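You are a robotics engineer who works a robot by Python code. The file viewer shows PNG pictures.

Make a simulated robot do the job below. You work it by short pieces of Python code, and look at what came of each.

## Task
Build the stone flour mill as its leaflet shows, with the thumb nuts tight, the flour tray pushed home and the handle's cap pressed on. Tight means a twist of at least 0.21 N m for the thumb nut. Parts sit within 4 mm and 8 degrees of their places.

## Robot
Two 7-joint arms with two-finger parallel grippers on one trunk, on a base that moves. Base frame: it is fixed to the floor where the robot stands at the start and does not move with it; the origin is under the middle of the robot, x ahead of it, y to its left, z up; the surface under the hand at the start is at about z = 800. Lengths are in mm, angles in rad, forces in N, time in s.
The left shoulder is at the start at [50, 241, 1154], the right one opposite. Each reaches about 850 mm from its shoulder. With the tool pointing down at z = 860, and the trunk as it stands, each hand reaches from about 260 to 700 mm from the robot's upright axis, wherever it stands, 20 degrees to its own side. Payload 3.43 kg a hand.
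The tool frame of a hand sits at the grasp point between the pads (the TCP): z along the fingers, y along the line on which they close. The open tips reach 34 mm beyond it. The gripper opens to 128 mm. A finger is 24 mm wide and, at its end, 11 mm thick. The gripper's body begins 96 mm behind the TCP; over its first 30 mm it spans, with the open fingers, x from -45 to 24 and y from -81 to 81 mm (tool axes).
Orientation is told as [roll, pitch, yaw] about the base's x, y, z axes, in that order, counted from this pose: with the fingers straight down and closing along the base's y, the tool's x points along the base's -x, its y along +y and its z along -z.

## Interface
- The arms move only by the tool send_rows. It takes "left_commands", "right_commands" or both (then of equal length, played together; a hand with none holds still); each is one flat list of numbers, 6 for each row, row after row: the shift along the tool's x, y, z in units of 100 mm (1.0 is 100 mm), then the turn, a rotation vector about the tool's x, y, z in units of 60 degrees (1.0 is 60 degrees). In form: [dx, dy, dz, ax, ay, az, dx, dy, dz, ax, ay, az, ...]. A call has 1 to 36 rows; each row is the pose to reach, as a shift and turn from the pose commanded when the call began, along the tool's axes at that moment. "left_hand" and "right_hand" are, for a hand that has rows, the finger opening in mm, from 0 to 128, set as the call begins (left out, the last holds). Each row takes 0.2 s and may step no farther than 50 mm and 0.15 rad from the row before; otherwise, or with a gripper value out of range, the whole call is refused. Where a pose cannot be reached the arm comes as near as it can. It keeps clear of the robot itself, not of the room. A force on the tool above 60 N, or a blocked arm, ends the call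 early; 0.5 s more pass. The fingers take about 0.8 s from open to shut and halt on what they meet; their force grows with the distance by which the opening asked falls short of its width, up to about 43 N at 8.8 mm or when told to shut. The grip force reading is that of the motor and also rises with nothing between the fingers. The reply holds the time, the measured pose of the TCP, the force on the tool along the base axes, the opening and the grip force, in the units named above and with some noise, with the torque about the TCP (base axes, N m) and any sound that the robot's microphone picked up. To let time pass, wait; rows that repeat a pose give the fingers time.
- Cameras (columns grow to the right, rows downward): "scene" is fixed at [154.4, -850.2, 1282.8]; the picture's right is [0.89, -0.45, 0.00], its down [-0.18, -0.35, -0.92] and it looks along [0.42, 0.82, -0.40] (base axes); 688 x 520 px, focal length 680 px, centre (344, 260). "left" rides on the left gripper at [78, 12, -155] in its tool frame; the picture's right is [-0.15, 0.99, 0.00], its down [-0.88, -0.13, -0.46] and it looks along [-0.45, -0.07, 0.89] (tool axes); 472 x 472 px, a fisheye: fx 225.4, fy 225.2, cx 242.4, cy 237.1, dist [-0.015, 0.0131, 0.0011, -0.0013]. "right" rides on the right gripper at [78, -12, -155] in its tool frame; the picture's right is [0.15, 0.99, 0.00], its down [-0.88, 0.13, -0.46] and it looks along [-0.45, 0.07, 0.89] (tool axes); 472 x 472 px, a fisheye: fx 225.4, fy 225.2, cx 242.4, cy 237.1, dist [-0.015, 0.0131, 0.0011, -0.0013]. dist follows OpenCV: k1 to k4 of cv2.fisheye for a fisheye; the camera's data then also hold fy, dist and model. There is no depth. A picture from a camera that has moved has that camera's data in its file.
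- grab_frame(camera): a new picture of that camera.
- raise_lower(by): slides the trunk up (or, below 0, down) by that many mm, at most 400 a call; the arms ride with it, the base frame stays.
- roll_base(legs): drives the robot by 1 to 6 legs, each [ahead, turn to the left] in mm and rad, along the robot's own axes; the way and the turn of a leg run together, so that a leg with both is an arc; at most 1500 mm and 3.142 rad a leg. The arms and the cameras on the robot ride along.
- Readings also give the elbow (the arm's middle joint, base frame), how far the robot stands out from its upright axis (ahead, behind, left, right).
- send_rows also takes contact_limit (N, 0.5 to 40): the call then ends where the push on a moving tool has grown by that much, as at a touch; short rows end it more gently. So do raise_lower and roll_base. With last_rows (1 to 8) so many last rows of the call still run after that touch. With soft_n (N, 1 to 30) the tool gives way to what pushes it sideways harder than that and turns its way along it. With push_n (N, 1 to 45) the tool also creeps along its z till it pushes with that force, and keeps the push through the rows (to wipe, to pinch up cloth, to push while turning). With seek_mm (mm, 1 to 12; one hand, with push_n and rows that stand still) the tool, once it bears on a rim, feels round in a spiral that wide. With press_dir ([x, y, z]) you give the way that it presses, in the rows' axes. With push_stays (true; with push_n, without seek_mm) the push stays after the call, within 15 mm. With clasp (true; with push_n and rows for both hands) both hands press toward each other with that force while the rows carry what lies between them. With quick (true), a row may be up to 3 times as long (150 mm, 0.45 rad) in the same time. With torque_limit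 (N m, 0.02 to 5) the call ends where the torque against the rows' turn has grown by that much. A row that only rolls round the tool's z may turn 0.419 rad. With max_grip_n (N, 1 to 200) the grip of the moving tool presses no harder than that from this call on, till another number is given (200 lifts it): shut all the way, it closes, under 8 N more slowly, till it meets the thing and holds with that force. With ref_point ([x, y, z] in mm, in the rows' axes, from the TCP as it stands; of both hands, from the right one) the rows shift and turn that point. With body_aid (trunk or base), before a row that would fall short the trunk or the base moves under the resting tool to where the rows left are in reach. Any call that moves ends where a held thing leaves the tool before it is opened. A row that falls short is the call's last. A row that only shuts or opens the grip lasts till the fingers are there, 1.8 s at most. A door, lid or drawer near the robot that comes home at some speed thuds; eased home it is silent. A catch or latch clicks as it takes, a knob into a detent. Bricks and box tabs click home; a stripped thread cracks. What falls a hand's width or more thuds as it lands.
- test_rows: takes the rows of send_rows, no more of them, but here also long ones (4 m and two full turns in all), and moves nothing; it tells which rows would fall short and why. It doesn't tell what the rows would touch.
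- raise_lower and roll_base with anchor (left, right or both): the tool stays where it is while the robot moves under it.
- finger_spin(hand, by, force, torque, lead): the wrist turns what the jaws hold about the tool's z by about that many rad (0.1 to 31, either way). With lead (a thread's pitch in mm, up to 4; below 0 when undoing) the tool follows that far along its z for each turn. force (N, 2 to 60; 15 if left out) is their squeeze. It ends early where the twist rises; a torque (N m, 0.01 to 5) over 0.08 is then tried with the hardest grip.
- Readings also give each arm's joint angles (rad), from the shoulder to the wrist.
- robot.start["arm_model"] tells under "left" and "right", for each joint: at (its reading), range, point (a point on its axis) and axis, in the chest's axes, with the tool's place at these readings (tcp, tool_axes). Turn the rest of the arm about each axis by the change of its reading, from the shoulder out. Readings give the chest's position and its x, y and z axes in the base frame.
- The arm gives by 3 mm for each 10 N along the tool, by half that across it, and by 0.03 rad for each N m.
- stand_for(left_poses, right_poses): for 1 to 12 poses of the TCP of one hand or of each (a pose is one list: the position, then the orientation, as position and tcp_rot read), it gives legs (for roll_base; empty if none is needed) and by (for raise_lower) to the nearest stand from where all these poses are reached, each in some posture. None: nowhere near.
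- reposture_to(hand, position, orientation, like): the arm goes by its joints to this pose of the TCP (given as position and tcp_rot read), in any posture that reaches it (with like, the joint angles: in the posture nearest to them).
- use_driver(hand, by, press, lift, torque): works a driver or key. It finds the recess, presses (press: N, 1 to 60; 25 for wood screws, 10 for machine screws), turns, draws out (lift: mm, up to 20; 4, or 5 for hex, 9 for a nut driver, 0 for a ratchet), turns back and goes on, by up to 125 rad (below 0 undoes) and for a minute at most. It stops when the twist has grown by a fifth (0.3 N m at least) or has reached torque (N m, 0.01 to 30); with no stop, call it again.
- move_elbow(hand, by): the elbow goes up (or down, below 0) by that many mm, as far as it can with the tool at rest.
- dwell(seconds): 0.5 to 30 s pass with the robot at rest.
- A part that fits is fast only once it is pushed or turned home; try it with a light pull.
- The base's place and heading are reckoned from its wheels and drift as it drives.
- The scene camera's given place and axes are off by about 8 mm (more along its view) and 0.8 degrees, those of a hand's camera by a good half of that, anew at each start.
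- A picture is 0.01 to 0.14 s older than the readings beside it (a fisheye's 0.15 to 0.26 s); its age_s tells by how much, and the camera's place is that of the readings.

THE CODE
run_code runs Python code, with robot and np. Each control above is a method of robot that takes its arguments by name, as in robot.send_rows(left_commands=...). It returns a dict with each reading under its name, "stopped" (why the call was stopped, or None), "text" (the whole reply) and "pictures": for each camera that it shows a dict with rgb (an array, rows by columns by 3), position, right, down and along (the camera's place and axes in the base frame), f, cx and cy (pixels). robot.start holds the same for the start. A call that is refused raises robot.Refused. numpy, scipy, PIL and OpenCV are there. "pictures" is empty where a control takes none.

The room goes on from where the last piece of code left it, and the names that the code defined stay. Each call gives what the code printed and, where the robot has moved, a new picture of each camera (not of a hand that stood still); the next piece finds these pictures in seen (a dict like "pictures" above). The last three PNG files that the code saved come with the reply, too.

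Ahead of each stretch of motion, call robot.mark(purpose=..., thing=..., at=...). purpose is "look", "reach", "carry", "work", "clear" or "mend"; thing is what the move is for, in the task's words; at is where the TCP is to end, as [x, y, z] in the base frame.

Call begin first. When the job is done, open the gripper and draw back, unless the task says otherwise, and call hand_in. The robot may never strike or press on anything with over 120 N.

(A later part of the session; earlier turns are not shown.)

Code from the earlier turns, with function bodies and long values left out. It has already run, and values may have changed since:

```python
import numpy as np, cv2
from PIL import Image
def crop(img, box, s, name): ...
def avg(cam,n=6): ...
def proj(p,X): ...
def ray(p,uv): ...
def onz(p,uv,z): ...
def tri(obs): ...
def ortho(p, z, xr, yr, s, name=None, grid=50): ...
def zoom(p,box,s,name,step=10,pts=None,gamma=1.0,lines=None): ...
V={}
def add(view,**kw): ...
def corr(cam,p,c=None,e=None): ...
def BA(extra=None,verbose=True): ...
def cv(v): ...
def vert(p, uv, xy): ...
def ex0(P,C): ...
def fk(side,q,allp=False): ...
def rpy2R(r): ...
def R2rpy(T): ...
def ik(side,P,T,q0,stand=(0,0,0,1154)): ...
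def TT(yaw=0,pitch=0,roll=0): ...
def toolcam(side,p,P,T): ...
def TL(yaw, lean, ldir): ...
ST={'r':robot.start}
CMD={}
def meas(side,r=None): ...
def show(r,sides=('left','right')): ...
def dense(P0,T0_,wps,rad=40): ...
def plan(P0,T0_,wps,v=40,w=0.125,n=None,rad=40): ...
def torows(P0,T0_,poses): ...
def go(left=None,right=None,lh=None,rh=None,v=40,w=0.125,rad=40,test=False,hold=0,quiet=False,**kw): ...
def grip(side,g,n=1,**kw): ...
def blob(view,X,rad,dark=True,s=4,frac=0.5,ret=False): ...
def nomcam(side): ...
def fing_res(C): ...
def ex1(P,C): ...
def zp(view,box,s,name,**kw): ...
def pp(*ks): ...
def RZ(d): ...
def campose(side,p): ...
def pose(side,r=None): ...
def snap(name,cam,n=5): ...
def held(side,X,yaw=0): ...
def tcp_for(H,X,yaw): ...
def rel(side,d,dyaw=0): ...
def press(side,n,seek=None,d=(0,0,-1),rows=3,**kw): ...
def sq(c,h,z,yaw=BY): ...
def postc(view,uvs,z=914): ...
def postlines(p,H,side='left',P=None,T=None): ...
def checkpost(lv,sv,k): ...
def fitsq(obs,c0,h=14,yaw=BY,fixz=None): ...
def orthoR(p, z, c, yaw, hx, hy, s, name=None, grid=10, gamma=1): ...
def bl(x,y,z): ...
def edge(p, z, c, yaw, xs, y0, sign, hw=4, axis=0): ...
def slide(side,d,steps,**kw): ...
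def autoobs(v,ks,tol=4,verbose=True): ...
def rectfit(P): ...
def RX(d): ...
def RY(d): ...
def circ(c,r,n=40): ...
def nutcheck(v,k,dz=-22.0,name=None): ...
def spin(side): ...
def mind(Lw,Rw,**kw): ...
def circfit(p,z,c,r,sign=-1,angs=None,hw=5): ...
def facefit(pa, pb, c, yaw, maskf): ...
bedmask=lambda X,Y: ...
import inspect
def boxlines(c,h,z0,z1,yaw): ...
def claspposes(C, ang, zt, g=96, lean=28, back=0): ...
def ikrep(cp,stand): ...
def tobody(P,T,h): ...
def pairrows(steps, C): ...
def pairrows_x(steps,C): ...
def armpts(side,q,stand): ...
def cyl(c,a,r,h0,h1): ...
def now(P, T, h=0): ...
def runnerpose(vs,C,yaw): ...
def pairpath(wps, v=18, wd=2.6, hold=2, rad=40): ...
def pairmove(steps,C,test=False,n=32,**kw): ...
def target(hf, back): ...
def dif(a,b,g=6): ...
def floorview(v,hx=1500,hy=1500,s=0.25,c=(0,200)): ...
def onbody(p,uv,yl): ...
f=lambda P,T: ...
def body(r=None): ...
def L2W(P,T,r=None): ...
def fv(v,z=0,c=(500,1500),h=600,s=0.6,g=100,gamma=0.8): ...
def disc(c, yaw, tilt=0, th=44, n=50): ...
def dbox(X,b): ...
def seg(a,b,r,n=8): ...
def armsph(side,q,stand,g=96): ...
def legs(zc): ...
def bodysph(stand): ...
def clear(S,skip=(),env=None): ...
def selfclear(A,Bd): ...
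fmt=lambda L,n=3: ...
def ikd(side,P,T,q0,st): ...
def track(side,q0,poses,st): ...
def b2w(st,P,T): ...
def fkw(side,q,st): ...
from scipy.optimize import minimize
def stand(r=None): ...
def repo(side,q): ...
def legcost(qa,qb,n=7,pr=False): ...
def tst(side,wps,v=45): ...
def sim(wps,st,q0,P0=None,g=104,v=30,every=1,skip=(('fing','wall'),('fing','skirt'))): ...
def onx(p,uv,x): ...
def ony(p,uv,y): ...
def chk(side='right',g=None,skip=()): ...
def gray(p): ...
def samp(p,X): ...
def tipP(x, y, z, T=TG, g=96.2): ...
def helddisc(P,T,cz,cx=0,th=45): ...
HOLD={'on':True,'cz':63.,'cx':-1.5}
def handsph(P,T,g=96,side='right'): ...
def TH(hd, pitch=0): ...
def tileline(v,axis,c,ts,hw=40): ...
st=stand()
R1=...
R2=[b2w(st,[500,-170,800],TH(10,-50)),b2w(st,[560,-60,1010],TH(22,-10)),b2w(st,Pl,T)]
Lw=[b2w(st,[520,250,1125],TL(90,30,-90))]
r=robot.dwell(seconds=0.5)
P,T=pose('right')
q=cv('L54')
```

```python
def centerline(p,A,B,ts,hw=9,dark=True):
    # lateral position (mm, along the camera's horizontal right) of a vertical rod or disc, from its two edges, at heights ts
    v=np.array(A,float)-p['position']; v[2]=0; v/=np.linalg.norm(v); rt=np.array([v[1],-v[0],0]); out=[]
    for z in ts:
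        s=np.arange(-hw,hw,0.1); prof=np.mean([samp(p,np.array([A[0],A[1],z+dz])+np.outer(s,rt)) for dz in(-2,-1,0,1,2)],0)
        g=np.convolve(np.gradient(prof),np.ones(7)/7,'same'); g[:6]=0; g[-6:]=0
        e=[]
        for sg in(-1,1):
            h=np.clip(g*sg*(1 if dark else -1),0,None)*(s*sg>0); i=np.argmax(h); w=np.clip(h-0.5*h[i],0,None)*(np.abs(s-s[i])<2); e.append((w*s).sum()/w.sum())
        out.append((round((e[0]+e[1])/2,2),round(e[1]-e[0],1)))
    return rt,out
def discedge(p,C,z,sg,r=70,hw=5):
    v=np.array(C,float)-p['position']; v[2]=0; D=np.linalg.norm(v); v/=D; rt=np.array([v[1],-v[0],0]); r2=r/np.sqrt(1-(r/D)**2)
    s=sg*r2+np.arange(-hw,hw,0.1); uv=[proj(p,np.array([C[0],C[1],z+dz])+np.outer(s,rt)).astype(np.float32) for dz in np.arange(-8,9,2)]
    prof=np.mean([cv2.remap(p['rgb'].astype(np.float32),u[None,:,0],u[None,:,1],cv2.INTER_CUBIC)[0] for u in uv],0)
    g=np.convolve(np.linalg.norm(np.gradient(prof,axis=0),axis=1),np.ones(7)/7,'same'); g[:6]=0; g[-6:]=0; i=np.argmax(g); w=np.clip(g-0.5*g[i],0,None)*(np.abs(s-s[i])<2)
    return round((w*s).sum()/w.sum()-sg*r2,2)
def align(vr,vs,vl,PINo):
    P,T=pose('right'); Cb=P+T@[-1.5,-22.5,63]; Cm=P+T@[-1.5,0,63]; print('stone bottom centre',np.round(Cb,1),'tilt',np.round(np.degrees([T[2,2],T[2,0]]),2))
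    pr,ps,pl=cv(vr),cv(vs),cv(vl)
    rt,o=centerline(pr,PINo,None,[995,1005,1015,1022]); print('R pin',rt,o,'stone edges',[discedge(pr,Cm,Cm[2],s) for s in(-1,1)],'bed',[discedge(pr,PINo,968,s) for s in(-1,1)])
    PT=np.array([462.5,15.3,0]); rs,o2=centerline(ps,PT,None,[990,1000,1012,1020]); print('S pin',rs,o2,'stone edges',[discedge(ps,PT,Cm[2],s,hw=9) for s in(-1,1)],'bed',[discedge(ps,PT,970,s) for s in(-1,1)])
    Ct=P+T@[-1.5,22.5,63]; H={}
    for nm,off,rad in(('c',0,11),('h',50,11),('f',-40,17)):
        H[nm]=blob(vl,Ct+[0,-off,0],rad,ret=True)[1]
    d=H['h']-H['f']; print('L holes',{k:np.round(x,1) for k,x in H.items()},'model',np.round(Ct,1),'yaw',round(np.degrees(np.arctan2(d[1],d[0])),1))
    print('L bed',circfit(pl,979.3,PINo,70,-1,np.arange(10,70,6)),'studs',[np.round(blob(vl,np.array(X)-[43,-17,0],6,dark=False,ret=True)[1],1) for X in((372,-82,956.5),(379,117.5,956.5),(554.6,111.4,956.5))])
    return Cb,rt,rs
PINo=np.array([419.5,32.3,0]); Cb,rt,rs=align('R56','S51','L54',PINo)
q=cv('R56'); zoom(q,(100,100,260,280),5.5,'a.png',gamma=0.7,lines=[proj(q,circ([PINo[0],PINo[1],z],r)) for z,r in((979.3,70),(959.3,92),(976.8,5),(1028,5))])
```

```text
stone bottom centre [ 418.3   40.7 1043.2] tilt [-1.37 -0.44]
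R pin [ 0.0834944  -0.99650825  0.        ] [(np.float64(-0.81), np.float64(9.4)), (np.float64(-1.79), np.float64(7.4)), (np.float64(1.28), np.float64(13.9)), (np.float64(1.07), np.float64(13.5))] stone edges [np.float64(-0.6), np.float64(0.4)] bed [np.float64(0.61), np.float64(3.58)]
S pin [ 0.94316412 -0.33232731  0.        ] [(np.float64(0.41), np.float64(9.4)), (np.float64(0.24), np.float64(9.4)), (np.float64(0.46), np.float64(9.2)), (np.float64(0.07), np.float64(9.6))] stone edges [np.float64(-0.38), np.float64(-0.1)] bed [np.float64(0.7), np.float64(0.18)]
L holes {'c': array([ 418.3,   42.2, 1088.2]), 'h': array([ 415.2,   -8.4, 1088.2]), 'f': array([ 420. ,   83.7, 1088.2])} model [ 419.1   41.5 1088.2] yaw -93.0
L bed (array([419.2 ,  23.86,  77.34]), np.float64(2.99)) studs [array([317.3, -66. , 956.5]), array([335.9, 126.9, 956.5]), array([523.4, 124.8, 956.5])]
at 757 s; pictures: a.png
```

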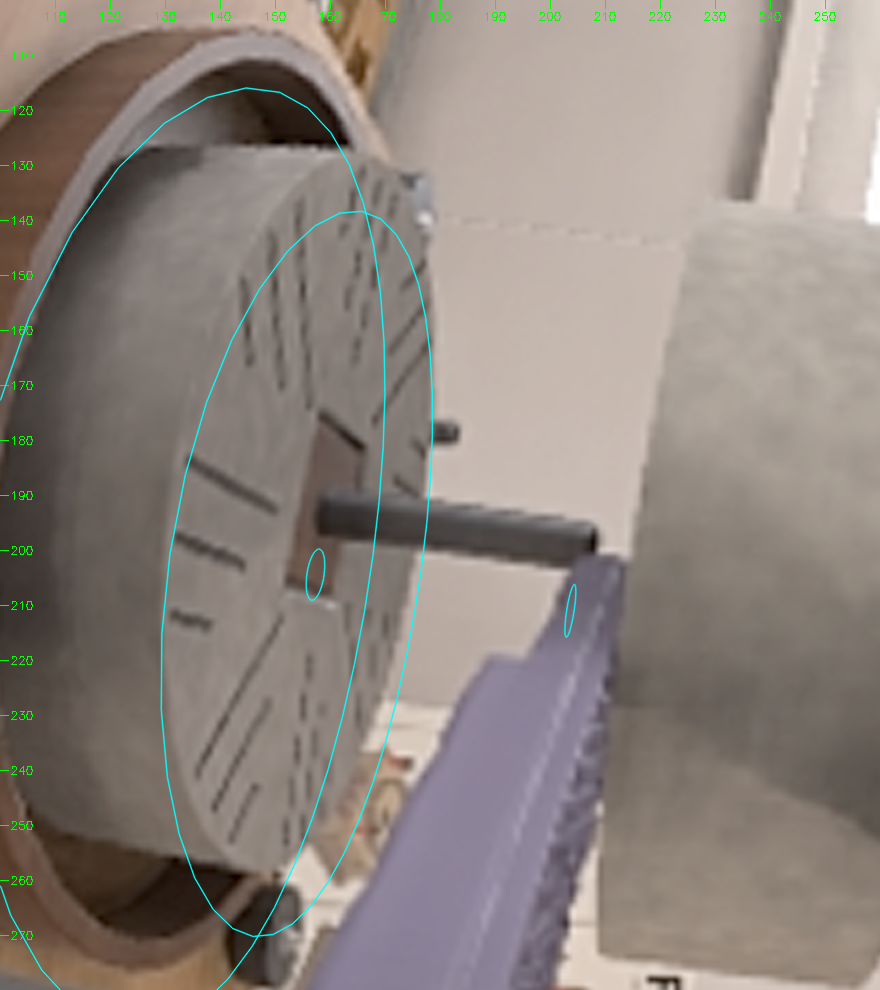

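```python
pl=cv('L54'); S3=np.array([onz(pl,uv,956.5) for uv in((222.6,82),(230.3,171.7),(134.7,187.8))]); print(S3)
T3=np.array([(372,-82,956.5),(379,117.5,956.5),(554.6,111.4,956.5)]); print(T3-S3)
OFF=np.r_[(T3-S3).mean(0)[:2],0]
PINo=np.array([462.5,15.3,0])-OFF; print(PINo)
src=inspect.getsource(align).replace("np.array(X)-[43,-17,0]","np.array(X)-OFF"); exec(src)
Cb,rt,rs=align('R56','S51','L54',PINo)
P,T=pose('right')
q=cv('R56'); zoom(q,(100,100,260,280),5.5,'a.png',gamma=0.7,lines=[proj(q,circ([PINo[0],PINo[1],z],r)) for z,r in((979.3,70),(959.3,92),(976.8,5),(1030,5))]+[proj(q,circ(Cb,6))])
q=cv('S51'); zoom(q,(195,105,325,245),7,'b.png',gamma=0.8,lines=[proj(q,a+OFF) for a in helddisc(P,T,63,-1.5)]+[proj(q,circ([462.5,15.3,979.3],70))])
```

```text
[[329.24272815 -49.60272189 956.5       ]
 [333.78744302 148.59142842 956.5       ]
 [507.90015593 144.28086966 956.5       ]]
[[ 42.75727185 -32.39727811   0.        ]
 [ 45.21255698 -31.09142842   0.        ]
 [ 46.69984407 -32.88086966   0.        ]]
[417.61010904  47.42319206   0.        ]
stone bottom centre [ 418.3   40.7 1043.2] tilt [-1.37 -0.44]
R pin [ 0.14906589 -0.98882727  0.        ] [(np.float64(3.77), np.float64(8.0)), (np.float64(2.9), np.float64(9.8)), (np.float64(2.91), np.float64(10.0)), (np.float64(2.9), np.float64(10.0))] stone edges [np.float64(-0.6), np.float64(0.4)] bed [np.float64(3.62), np.float64(3.05)]
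S pin [ 0.94316412 -0.33232731  0.        ] [(np.float64(0.41), np.float64(9.4)), (np.float64(0.24), np.float64(9.4)), (np.float64(0.46), np.float64(9.2)), (np.float64(0.07), np.float64(9.6))] stone edges [np.float64(-0.38), np.float64(-0.1)] bed [np.float64(0.7), np.float64(0.18)]
L holes {'c': array([ 418.3,   42.2, 1088.2]), 'h': array([ 415.2,   -8.4, 1088.2]), 'f': array([ 420. ,   83.7, 1088.2])} model [ 419.1   41.5 1088.2] yaw -93.0
L bed (array([397.71,  34.67,  95.23]), np.float64(0.18)) studs [array([329.7, -50.1, 956.5]), array([334.6, 149.4, 956.5]), array([508.6, 144.9, 956.5])]
at 757 s; pictures: a.png, b.png
```

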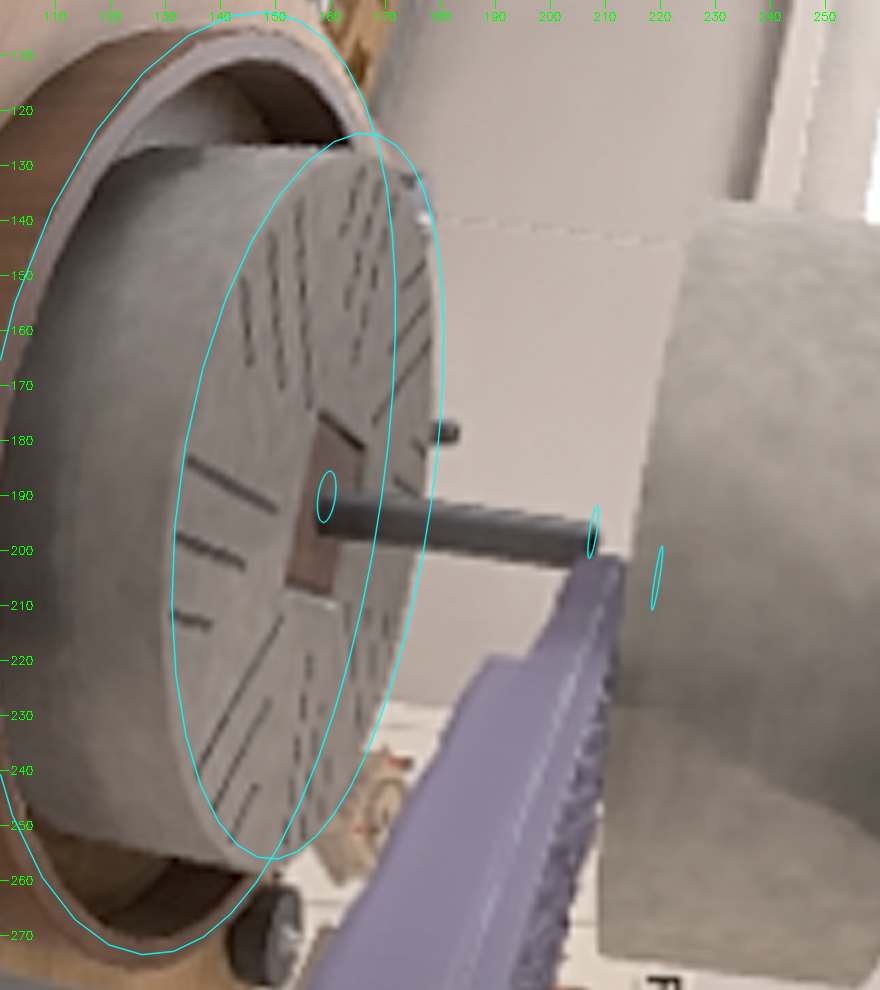

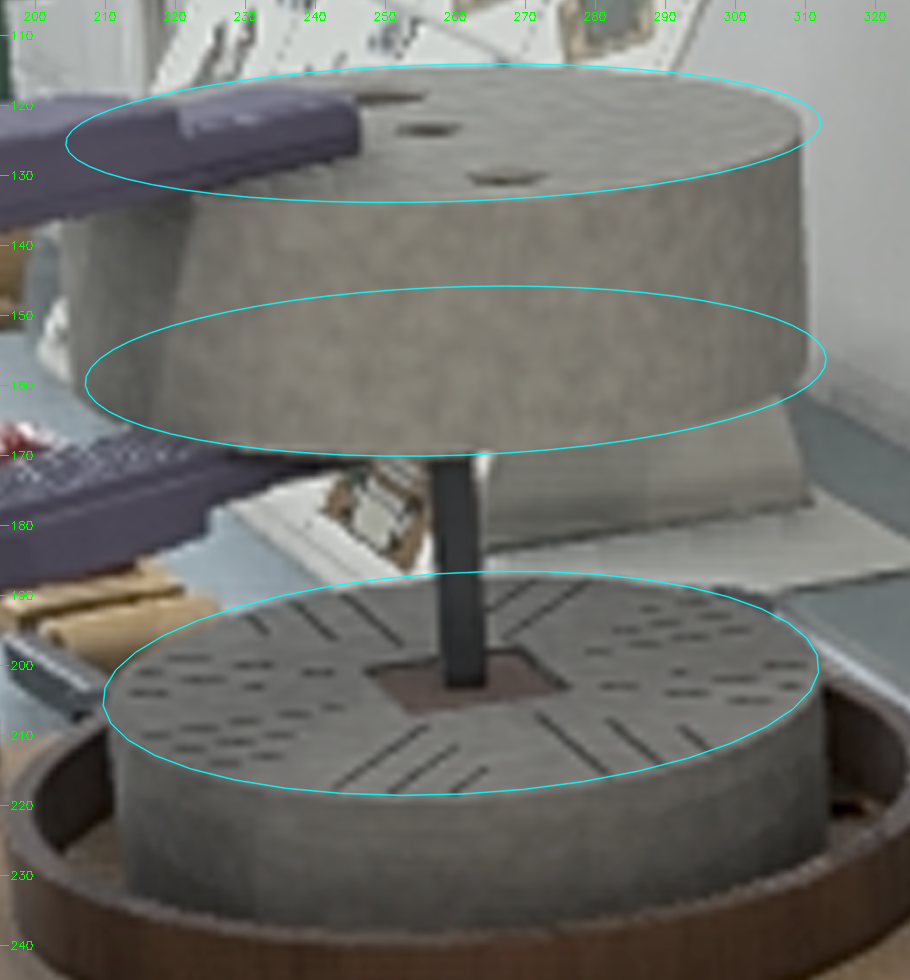

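```python
print(ST['r']['right_position'],ST['r']['chest position'],ST['r']['right_mean force'])
PINo=np.array([420.5,44.8,0]); OFF=np.array([462.5,15.3,0])-PINo
P,T=pose('right'); CMD['right']=(P,T); HB=np.array([-1.5,-22.5,63])
Tt=TH(26.8); Pt=np.array([PINo[0],PINo[1],1038.])-Tt@HB
robot.mark(purpose='carry',thing='runner stone',at=list(np.round(Pt-[0,0,46],1)))
r=go(right=[(Pt,Tt)],v=3,hold=3)
snap('R57','right',9); snap('L55','left',9); snap('S52','scene')
Cb,rt,rs=align('R57','S52','L55',PINo)
P,T=pose('right')
q=cv('R57'); zoom(q,(150,160,250,240),9,'a.png',gamma=0.7,lines=[proj(q,circ([PINo[0],PINo[1],z],r)) for z,r in((976.8,5),(1030,5))]+[proj(q,circ(Cb,6))])
```

```text
[362.2, 13.7, 1067.1] [-200.3, 12.6, 1160.2] [0.07, 0.14, -17.56]
right err [0.7 0.9 0.8] [0.26 0.12 0.17]
t 758.4 stopped: None
right [364.3, 18.6, 1061.3] rpy [ 90.    0.3 -63. ] F [-0.6, -0.4, -18.1] M [-0.47, 0.98, -0.01] gap 44.8 grip 43.2 q [ 0.28 -0.04 -0.45  2.07  0.02 -0.77  1.65]
  > right joints allow a turn about the tool's z of: [0.0, -6.283]
  > stops so far: 1
stone bottom centre [ 421.    46.1 1039.2] tilt [0.05 0.32]
R pin [ 0.12141292 -0.99260209  0.        ] [(np.float64(0.02), np.float64(9.2)), (np.float64(-0.17), np.float64(9.7)), (np.float64(-0.18), np.float64(9.8)), (np.float64(-0.11), np.float64(9.7))] stone edges [np.float64(-0.51), np.float64(0.35)] bed [np.float64(-0.58), np.float64(0.54)]
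S pin [ 0.94316412 -0.33232731  0.        ] [(np.float64(0.41), np.float64(9.4)), (np.float64(0.23), np.float64(9.4)), (np.float64(0.47), np.float64(9.2)), (np.float64(0.21), np.float64(9.8))] stone edges [np.float64(1.83), np.float64(0.58)] bed [np.float64(0.69), np.float64(0.19)]
L holes {'c': array([ 419.2,   48.4, 1084.2]), 'h': array([ 416.4,   -1. , 1084.2]), 'f': array([ 421.4,   88.3, 1084.2])} model [ 421.1   45.9 1084.2] yaw -93.2
L bed (array([381.8 ,  18.14, 117.41]), np.float64(0.08)) studs [array([329.7, -49.7, 956.5]), array([334.3, 149.3, 956.5]), array([508.5, 144.6, 956.5])]
at 758 s; pictures: scene, right, a.png
```

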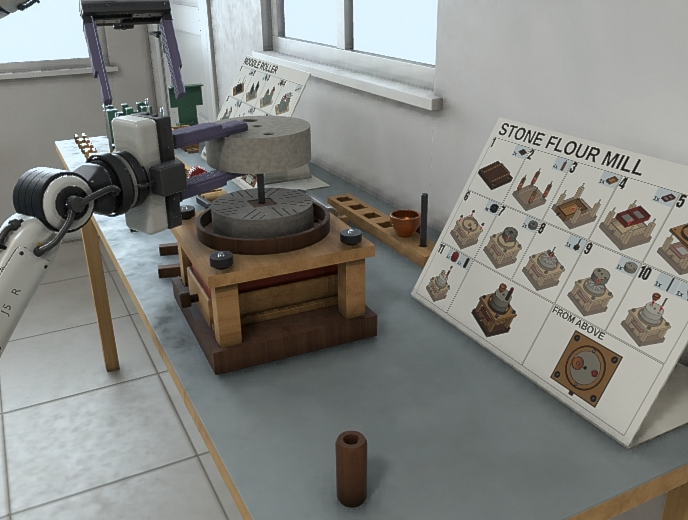

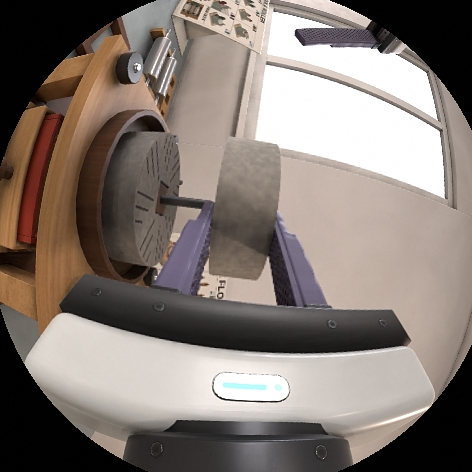

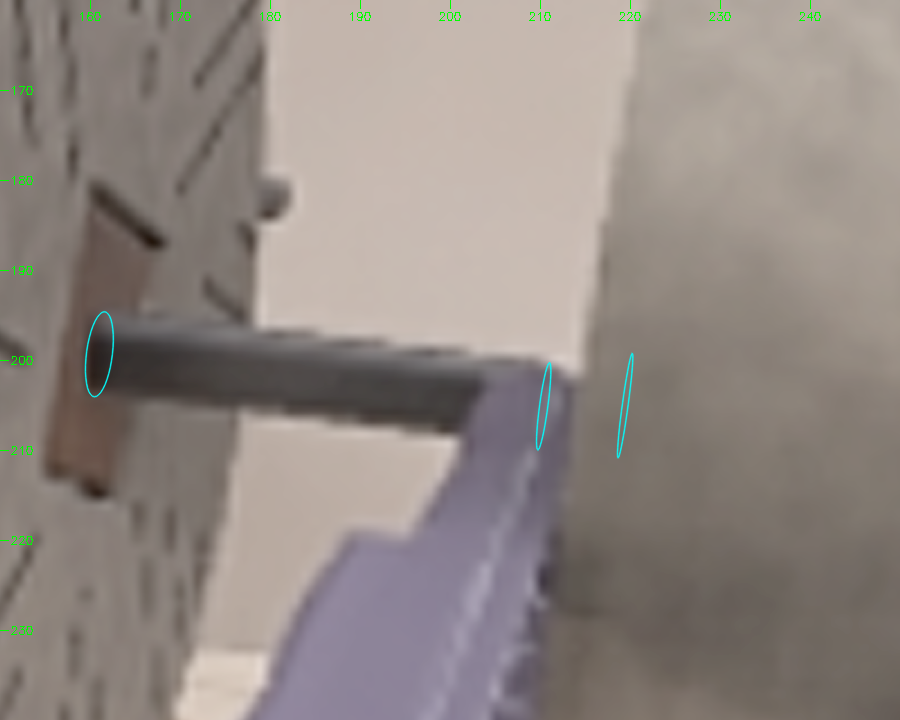

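```python
r=go(right=[rel('right',[-1.3,-1.3,-3]),rel('right',[-1.3,-1.3,-44.5])],v=3,rad=1.5,hold=3,contact_limit=8); print(r.get('right_mean force'))
P,T=pose('right'); print('bottom',np.round(P+T@HB,1),np.round(np.degrees([T[2,2],T[2,0]]),2))
snap('R58','right',9); snap('L56','left',9); snap('S53','scene')
zoom(cv('S53'),(150,130,330,260),5.5,'a.png',gamma=0.8); zoom(cv('R58'),(130,120,300,300),5,'b.png',gamma=0.8)
```

```text
right err [ 0.2  0.5 -0.4] [0.11 0.17 0.17]
t 762.6 stopped: None
right [362.5, 16.9, 1015.6] rpy [ 89.9   0.2 -63. ] F [0.7, 0.0, -17.2] M [-0.46, 0.98, 0.02] gap 44.8 grip 42.7 q [ 0.19 -0.01 -0.45  2.02  0.02 -0.62  1.63]
  > right joints allow a turn about the tool's z of: [0.0, -6.283]
  > stops so far: 1
[0.1, -0.02, -18.05]
bottom [419.5  44.2 993.3] [-0.09  0.22]
at 763 s; pictures: scene, right, a.png, b.png
```

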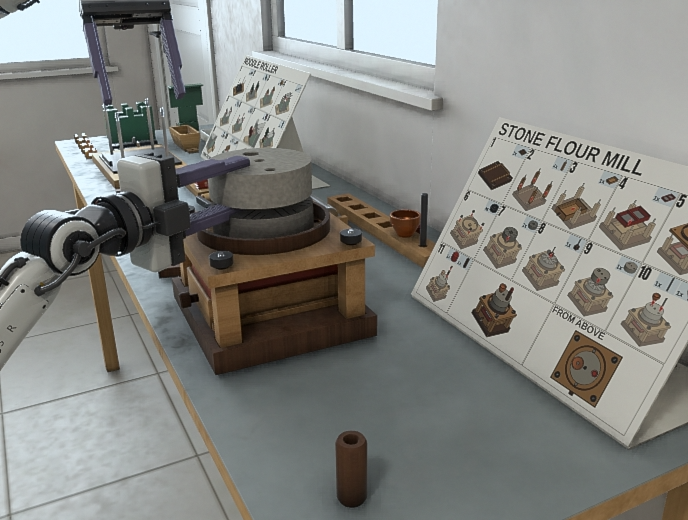

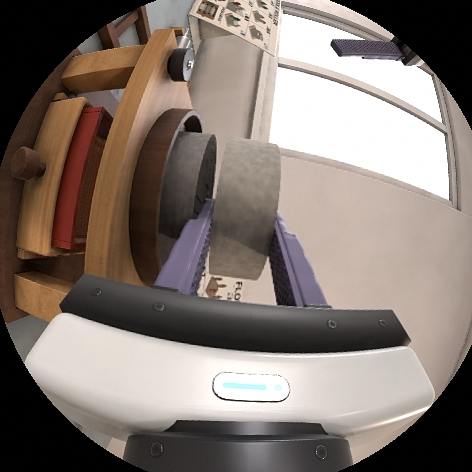

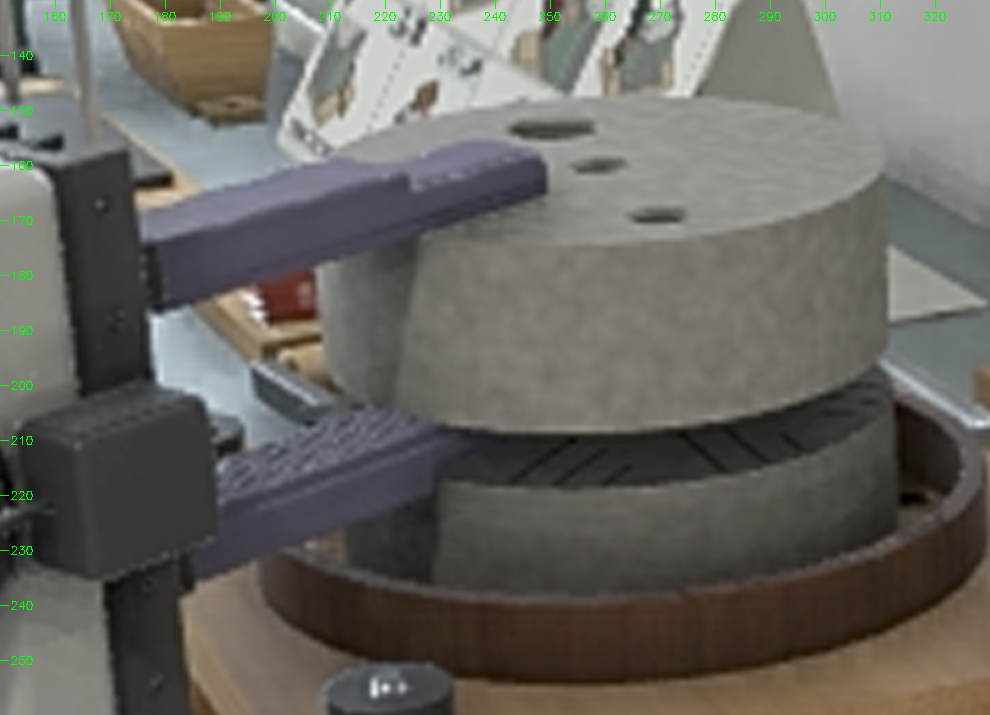

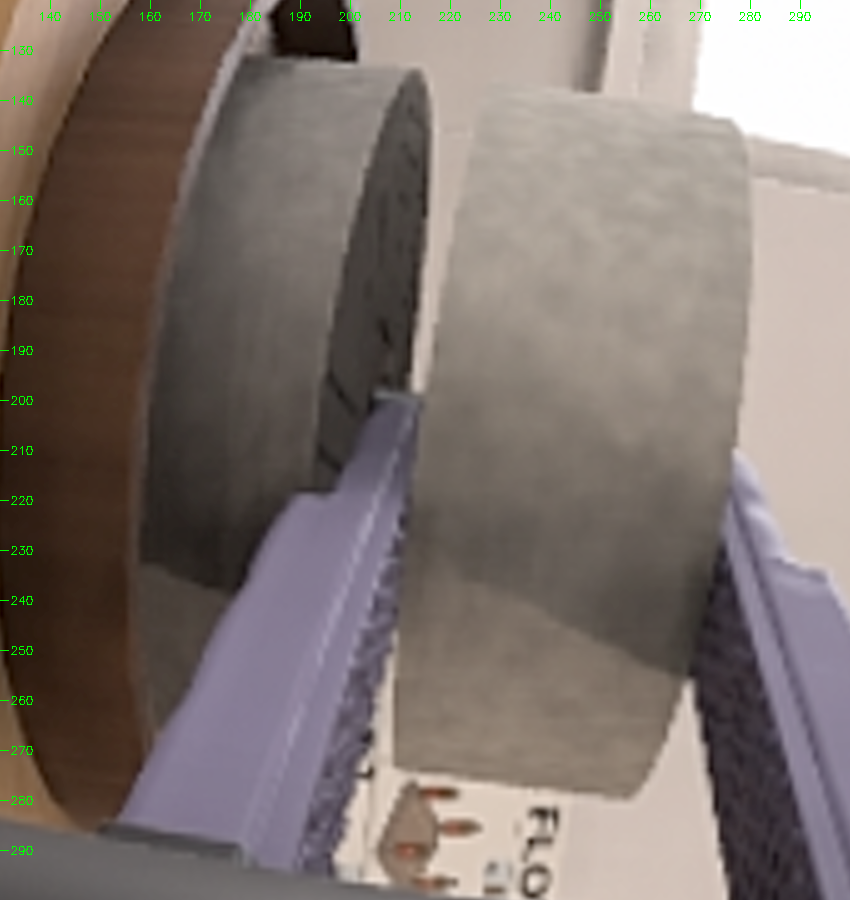

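```python
robot.mark(purpose='clear',thing='runner stone',at=list(np.round(CMD['right'][0]-CMD['right'][1][:,2]*70,1)))
r=grip('right',51,n=4); print(r.get('right_mean force'))
P,T=pose('right'); print(P,np.round(np.degrees([T[2,2],T[2,0]]),2))
snap('R59','right',9); snap('S54','scene')
zoom(cv('S54'),(150,130,330,260),5.5,'a.png',gamma=0.8); zoom(cv('R59'),(130,120,300,300),5,'b.png',gamma=0.8)
```

```text
t 764.2 stopped: None
right [363.2, 18.2, 1017.4] rpy [ 89.5   0.3 -62.9] F [1.8, 1.6, -14.1] M [-0.15, 0.39, 0.08] gap 52.8 grip 6.8 q [ 0.19 -0.02 -0.45  2.02  0.02 -0.64  1.63]
  > right joints allow a turn about the tool's z of: [0.0, -6.283]
  > stops so far: 1
[1.53, 1.57, -14.1]
[ 362.12855792   17.95070401 1017.61057835] [-0.47  0.28]
at 764 s; pictures: scene, right, a.png, b.png
```

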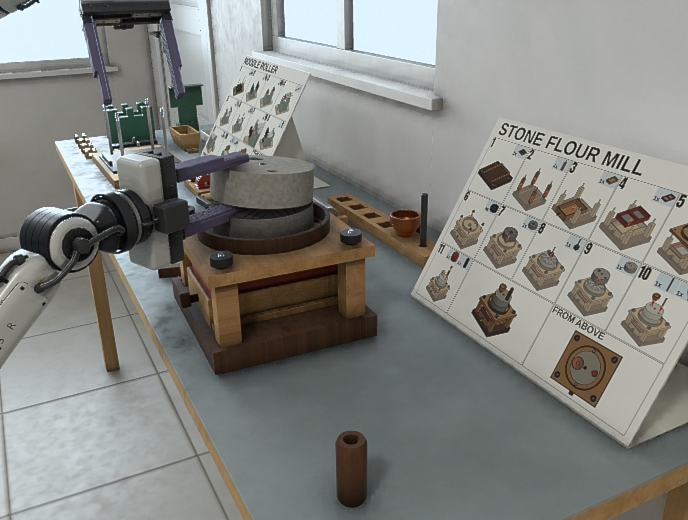

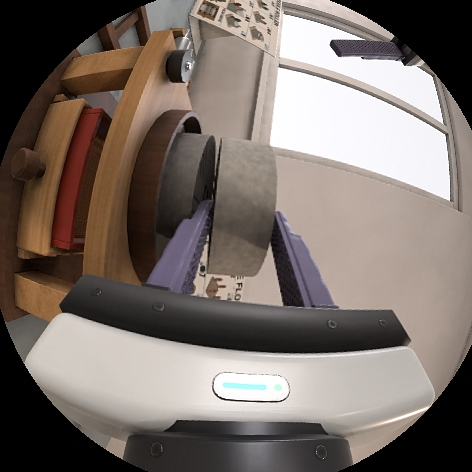

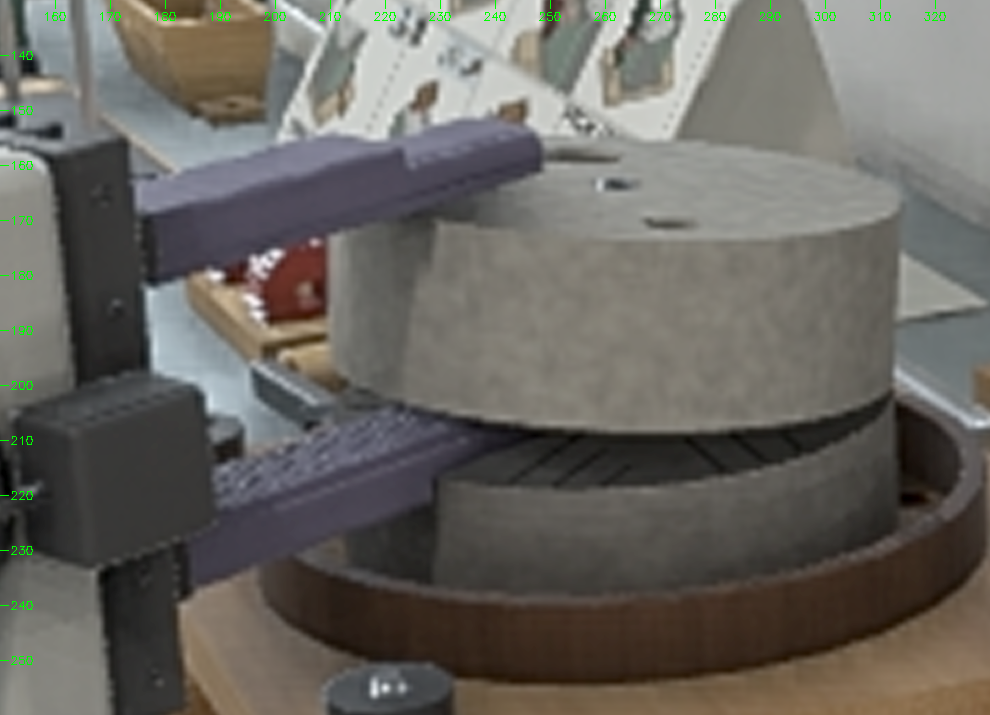

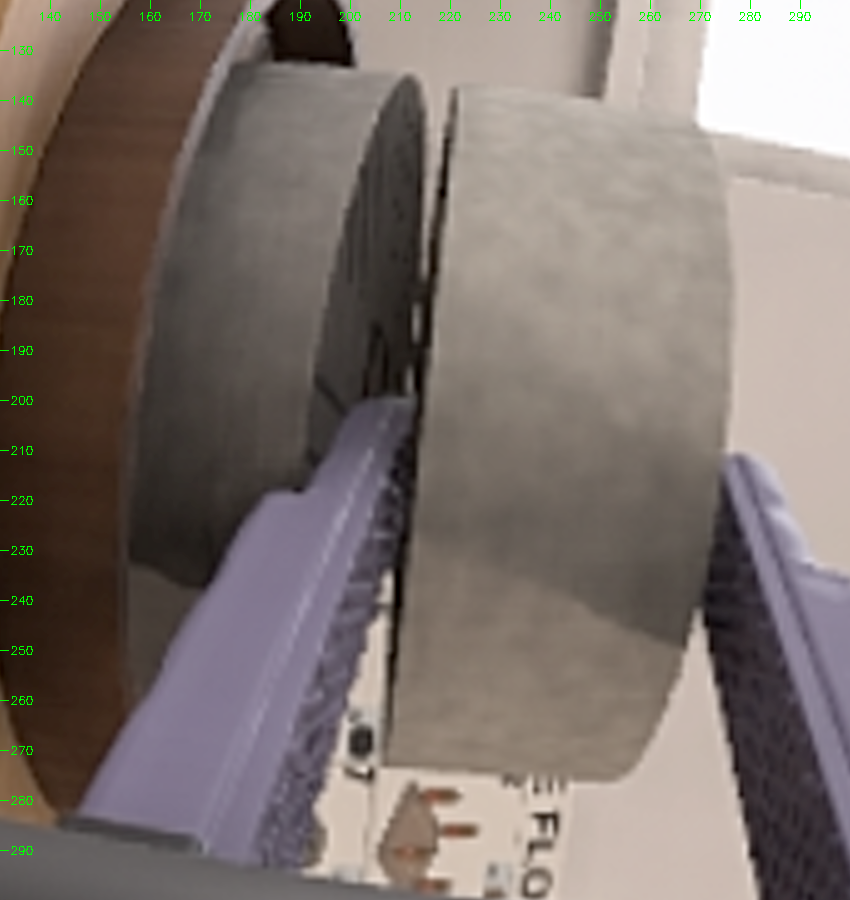

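```python
u=RZ(26.8)@[1,0,0]
r=go(right=[rel('right',-u*25+[0,0,-1]),rel('right',-u*62+[0,0,-2])],v=3,rad=3,hold=2,contact_limit=30); print(r.get('right_mean force'))
snap('R60','right',9); snap('S55','scene'); snap('L57','left',9)
q=cv('S55'); zoom(q,(150,130,390,390),3.6,'a.png',gamma=0.8,lines=[proj(q,circ([462.8,15.8,z],70)) for z in(1024.3,)])
zoom(cv('R60'),(100,110,300,300),4.5,'b.png',gamma=0.8)
```

```text
right err [1.  2.8 0. ] [ 0.55 -0.44  0.17]
t 770.0 stopped: None
right [308.0, -8.7, 1014.0] rpy [ 90.6   0.3 -63. ] F [0.7, 0.0, 0.4] M [0.02, 0.01, 0.0] gap 51.0 grip 0.0 q [ 0.02  0.07 -0.45  2.22  0.01 -0.62  1.64]
  > right joints allow a turn about the tool's z of: [0.175, -6.283]
  > stops so far: 1
[-0.18, 0.13, -0.05]
at 770 s; pictures: scene, right, a.png, b.png
```

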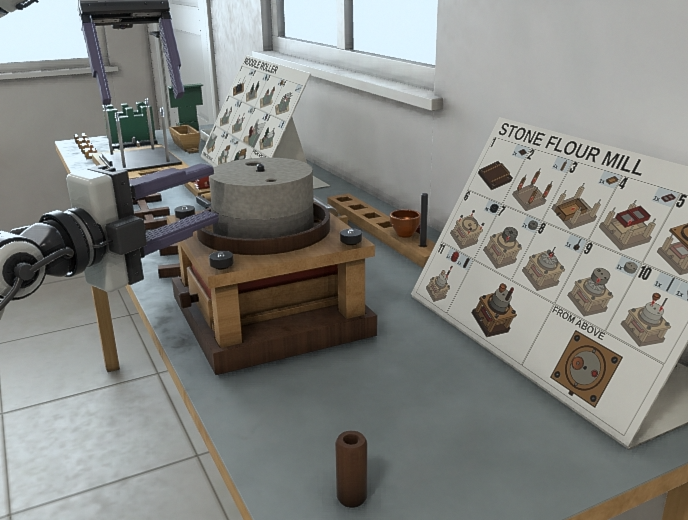

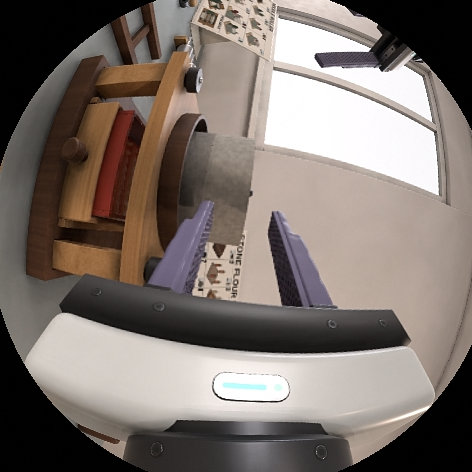

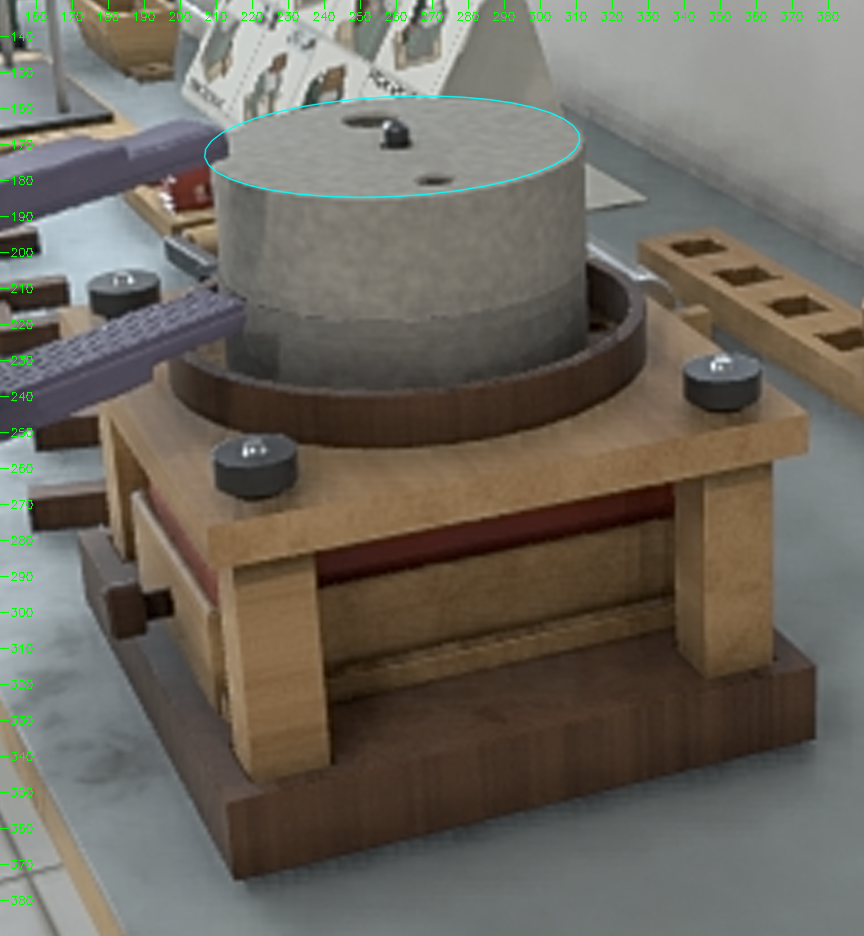

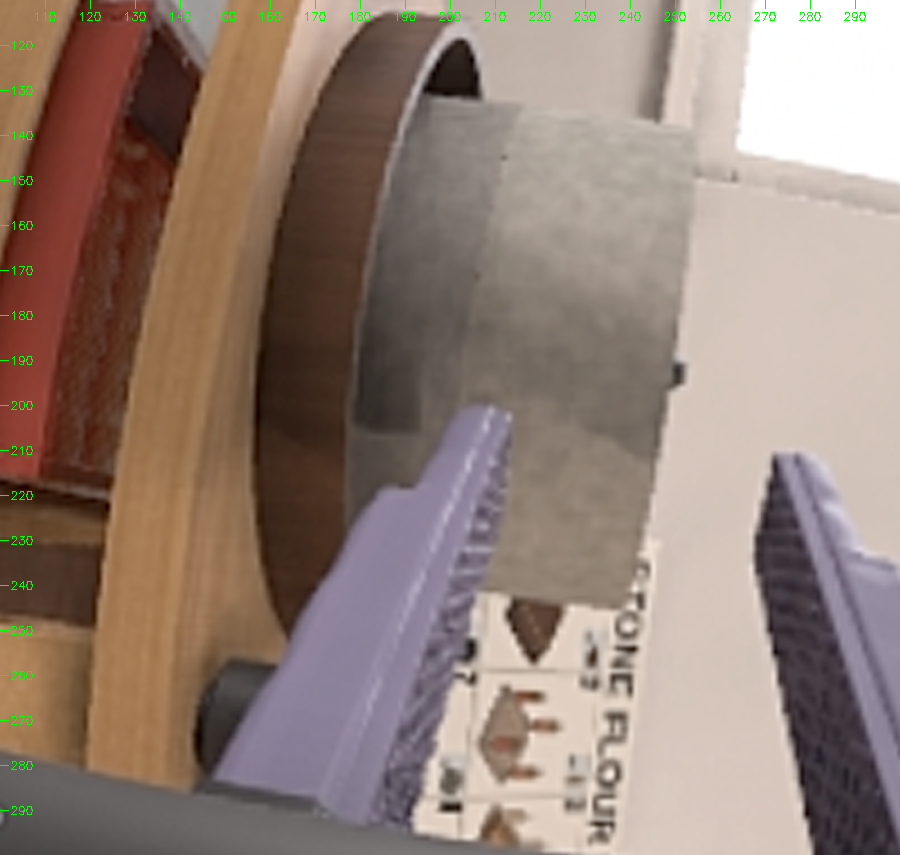

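```python
zoom(dif('S55','S51',4),(150,130,390,390),3,'a.png')
pl=cv('L57'); H={}
for nm,off,rad in(('h',50,11),('f',-40,17)): H[nm]=blob('L57',np.array([419,47-off,1024.3]),rad,ret=True)[1]
d=H['h']-H['f']; print(H,np.degrees(np.arctan2(d[1],d[0])),circfit(pl,1024.3,[419,47],70,-1,np.arange(-150,-20,6)))
print([np.round(blob('L57',np.array(X)-[45,-32,0],6,dark=False,ret=True)[1],1) for X in((379,117.5,956.5),(554.6,111.4,956.5))])
zoom(pl,(60,40,260,290),4,'b.png',gamma=0.8)
ims=[zoom(V['S0'][1],(600,290,688,370),7,None,step=0),zoom(V['S0'][1],(410,245,470,325),7,None,step=0),zoom(V['S0'][1],(455,272,535,352),7,None,step=0)]
Image.fromarray(np.hstack(ims)).save('c.png')
```

```text
{'h': array([ 415.90087509,   -0.96093336, 1024.3       ]), 'f': array([ 423.5854015 ,   88.35476423, 1024.3       ])} -94.91749293977968 (array([420.97,  47.69,  70.17]), np.float64(0.12))
[array([334.3, 149.6, 956.5]), array([508.3, 145. , 956.5])]
at 770 s; pictures: a.png, b.png, c.png
```

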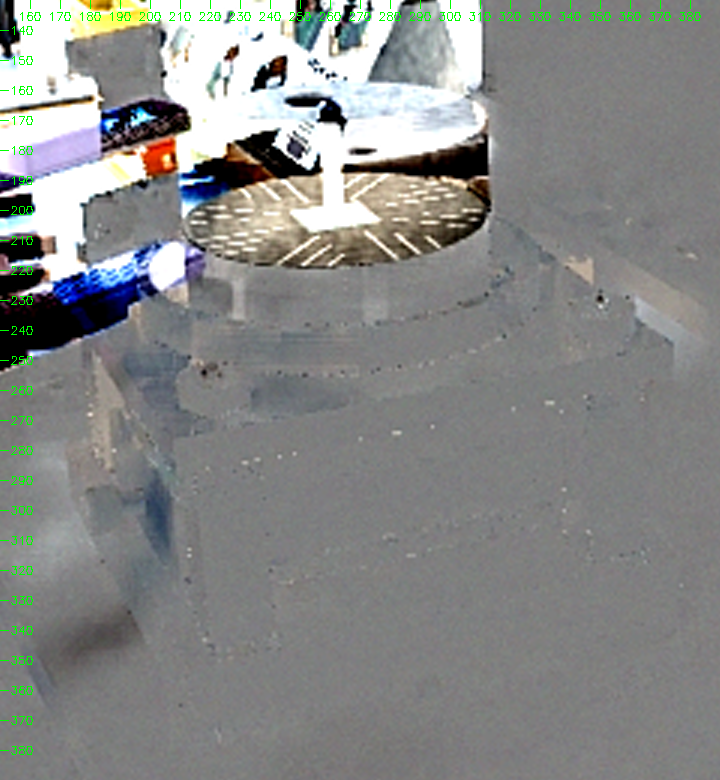

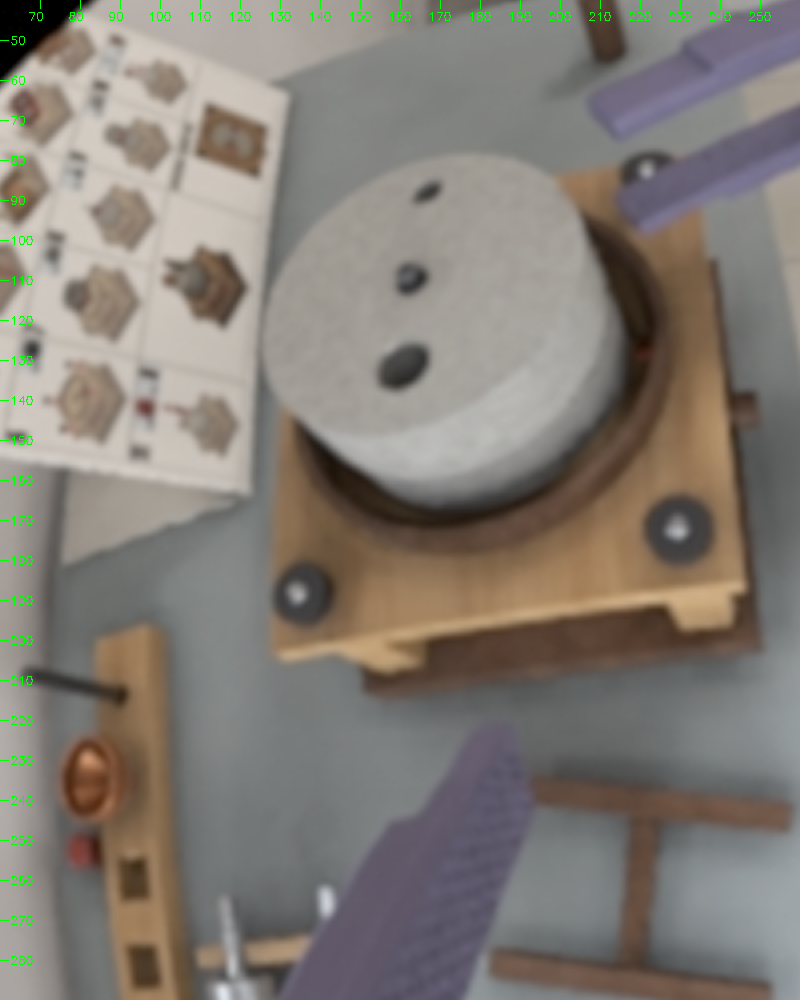

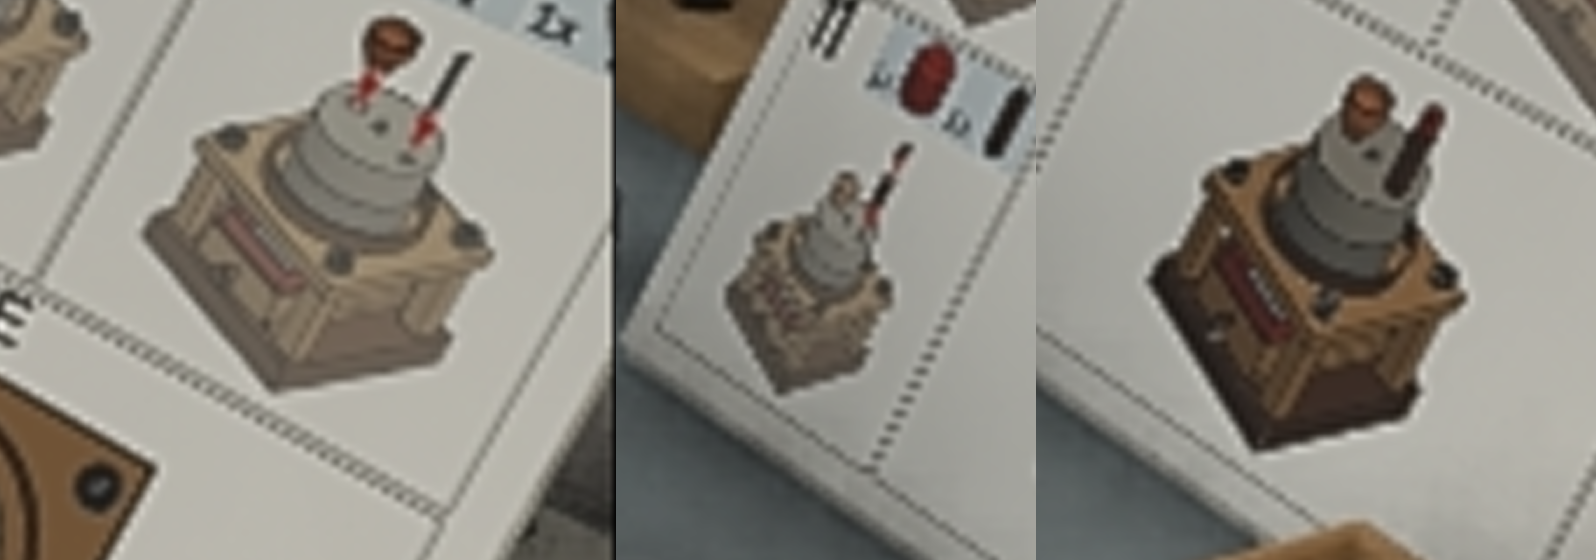

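```python
HOLD['on']=False
ENV={'top':([300,-480,772],[900,1413,800]),'mill':([335,-115,800],[590,145,960]),'stones':([390,-57,900],[535,88,1035]),'sleeve':([383,-390,800],[413,-360,873]),'floor':([-3000,-3000,-100],[3000,3000,0]),'scam':([100,-900,1200],[210,-800,1350]),'leaf':([683,-480,800],[860,-28,1060])}
stN=stand(); qN=np.array(ST['r']['right_joint angles']); qLN=np.array(ST['r']['left_joint angles']); BD=bodysph(stN); LA={'L'+k:v for k,v in armsph('left',qLN,stN).items()}
qA,e,el=ikd('right',*b2w(stN,[285,-365,985],TT(205)),[1.55,1.5,-1.38,2.17,-1.45,1.7,0.3],stN); print(np.round(qA,2),e,el)
legcost(qN,qA,11,True)
best=None
for q0 in((qN+qA)/2+[0,0.2,0,0,0,0,0],(qN+qA)/2+[-0.3,0.2,0.2,0,-0.4,0.2,0]):
    s=minimize(lambda q:legcost(qN,q)+legcost(q,qA),q0,method='Powell',options={'maxfev':400,'xtol':0.03}); print(np.round(s.x,2),s.fun)
    if best is None or s.fun<best.fun: best=s
qM=best.x; legcost(qN,qM,9,True); legcost(qM,qA,9,True)
```

```text
[ 1.59  1.61 -1.34  2.35 -1.39  1.75  0.31] 0.0011663966481287352 [-137.13027696 -538.87062459 1164.37273537]
[[308.0, -10.0, 1015.0], [296.0, -1.0, 1108.0], [252.0, 20.0, 1176.0], [190.0, 42.0, 1202.0], [132.0, 54.0, 1187.0], [93.0, 45.0, 1139.0], [78.0, 8.0, 1079.0], [84.0, -58.0, 1024.0], [98.0, -147.0, 988.0], [104.0, -249.0, 977.0], [89.0, -349.0, 985.0]] off 252 len 831 sink 8 clear [ 29. 107. 113. 118. 132. 153. 178. 188. 181. 205.] self [ 52.  64.  76.  87.  97. 106. 113. 117. 119. 120.] left [216. 206. 207. 217. 229. 255. 308. 388. 472. 528.]
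[ 1.68  1.38 -1.5   2.4  -0.54  0.59  1.4 ] 939.4342847637921
[ 1.3   1.67 -0.65  2.43 -0.88  0.85  0.29] 914.1145599145902
[[308.0, -10.0, 1015.0], [313.0, -34.0, 1104.0], [289.0, -42.0, 1184.0], [246.0, -40.0, 1239.0], [200.0, -35.0, 1264.0], [163.0, -37.0, 1261.0], [142.0, -55.0, 1241.0], [137.0, -95.0, 1216.0], [139.0, -156.0, 1198.0]] off 140 len 481 sink 0 clear [ 22. 101. 123. 186. 241. 227. 221. 237.] self [ 56.  72.  86.  98. 109. 116. 119. 119.] left [247. 255. 249. 261. 274. 296. 343. 380.]
[[139.0, -156.0, 1198.0], [142.0, -173.0, 1163.0], [142.0, -193.0, 1129.0], [140.0, -215.0, 1096.0], [134.0, -239.0, 1067.0], [126.0, -265.0, 1040.0], [116.0, -292.0, 1018.0], [103.0, -321.0, 999.0], [89.0, -349.0, 985.0]] off 34 len 303 sink 0 clear [217. 208. 209. 216. 219. 209. 203. 205.] self [119. 119. 119. 120. 120. 120. 120. 120.] left [384. 396. 417. 444. 476. 511. 521. 528.]
at 770 s; pictures: none, as the robot has not moved
```

```python
Rw=[rel('right',-u*55+[0,0,45])]
q1=track('right',qN,plan(*CMD['right'],Rw,v=20),stN)[-1][0]
qA,e,el=ikd('right',*b2w(stN,[310,-340,1090],TT(205)),qA,stN); print(np.round(qA,2),e); legcost(q1,qA,9,True)
robot.mark(purpose='clear',thing='runner stone',at=list(np.round(b2w(stN,[310,-340,1090],TT(205))[0])))
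r=go(right=Rw,v=30)
try: r=repo('right',qA)
except robot.Refused as e: print(e)
```

```text
[ 2.04  1.36 -1.46  2.16 -1.15  1.98  0.45] 0.011852379819670847
[[258.0, -36.0, 1059.0], [238.0, -5.0, 1185.0], [166.0, 34.0, 1259.0], [83.0, 63.0, 1259.0], [34.0, 63.0, 1201.0], [37.0, 19.0, 1124.0], [77.0, -71.0, 1072.0], [114.0, -193.0, 1064.0], [114.0, -324.0, 1090.0]] off 284 len 867 sink 0 clear [122. 184. 184. 184. 193. 198. 209. 217.] self [ 55.  68.  81.  87.  93. 110. 113. 116.] left [240. 220. 229. 273. 289. 324. 414. 513.]
right err [-0.9  1.3 -0.6] [ 0.37 -0.47  0.17]
t 771.2 stopped: None
right [257.0, -35.0, 1058.4] rpy [ 90.6   0.1 -63. ] F [-0.1, 0.6, 0.0] M [0.0, 0.04, -0.02] gap 51.0 grip 0.1 q [-0.04  0.1  -0.43  2.48  0.03 -0.81  1.63]
  > right joints allow a turn about the tool's z of: [0.175, -6.283]
  > stops so far: 1
t 775.9 stopped: None
right [113.8, -323.5, 1089.0] rpy [  -0.2   -0.1 -154. ] F [0.0, -0.3, 1.2] M [-0.02, 0.01, 0.01] gap 51.0 grip 0.0 q [ 2.11  1.36 -1.54  2.15 -1.14  1.96  0.44]
  > stops so far: 1
[-74.0, -525.2, 1202.9] (-200.9, 12.0, np.float64(0.790710631562446), 1159.8)
at 776 s; pictures: scene, right
```

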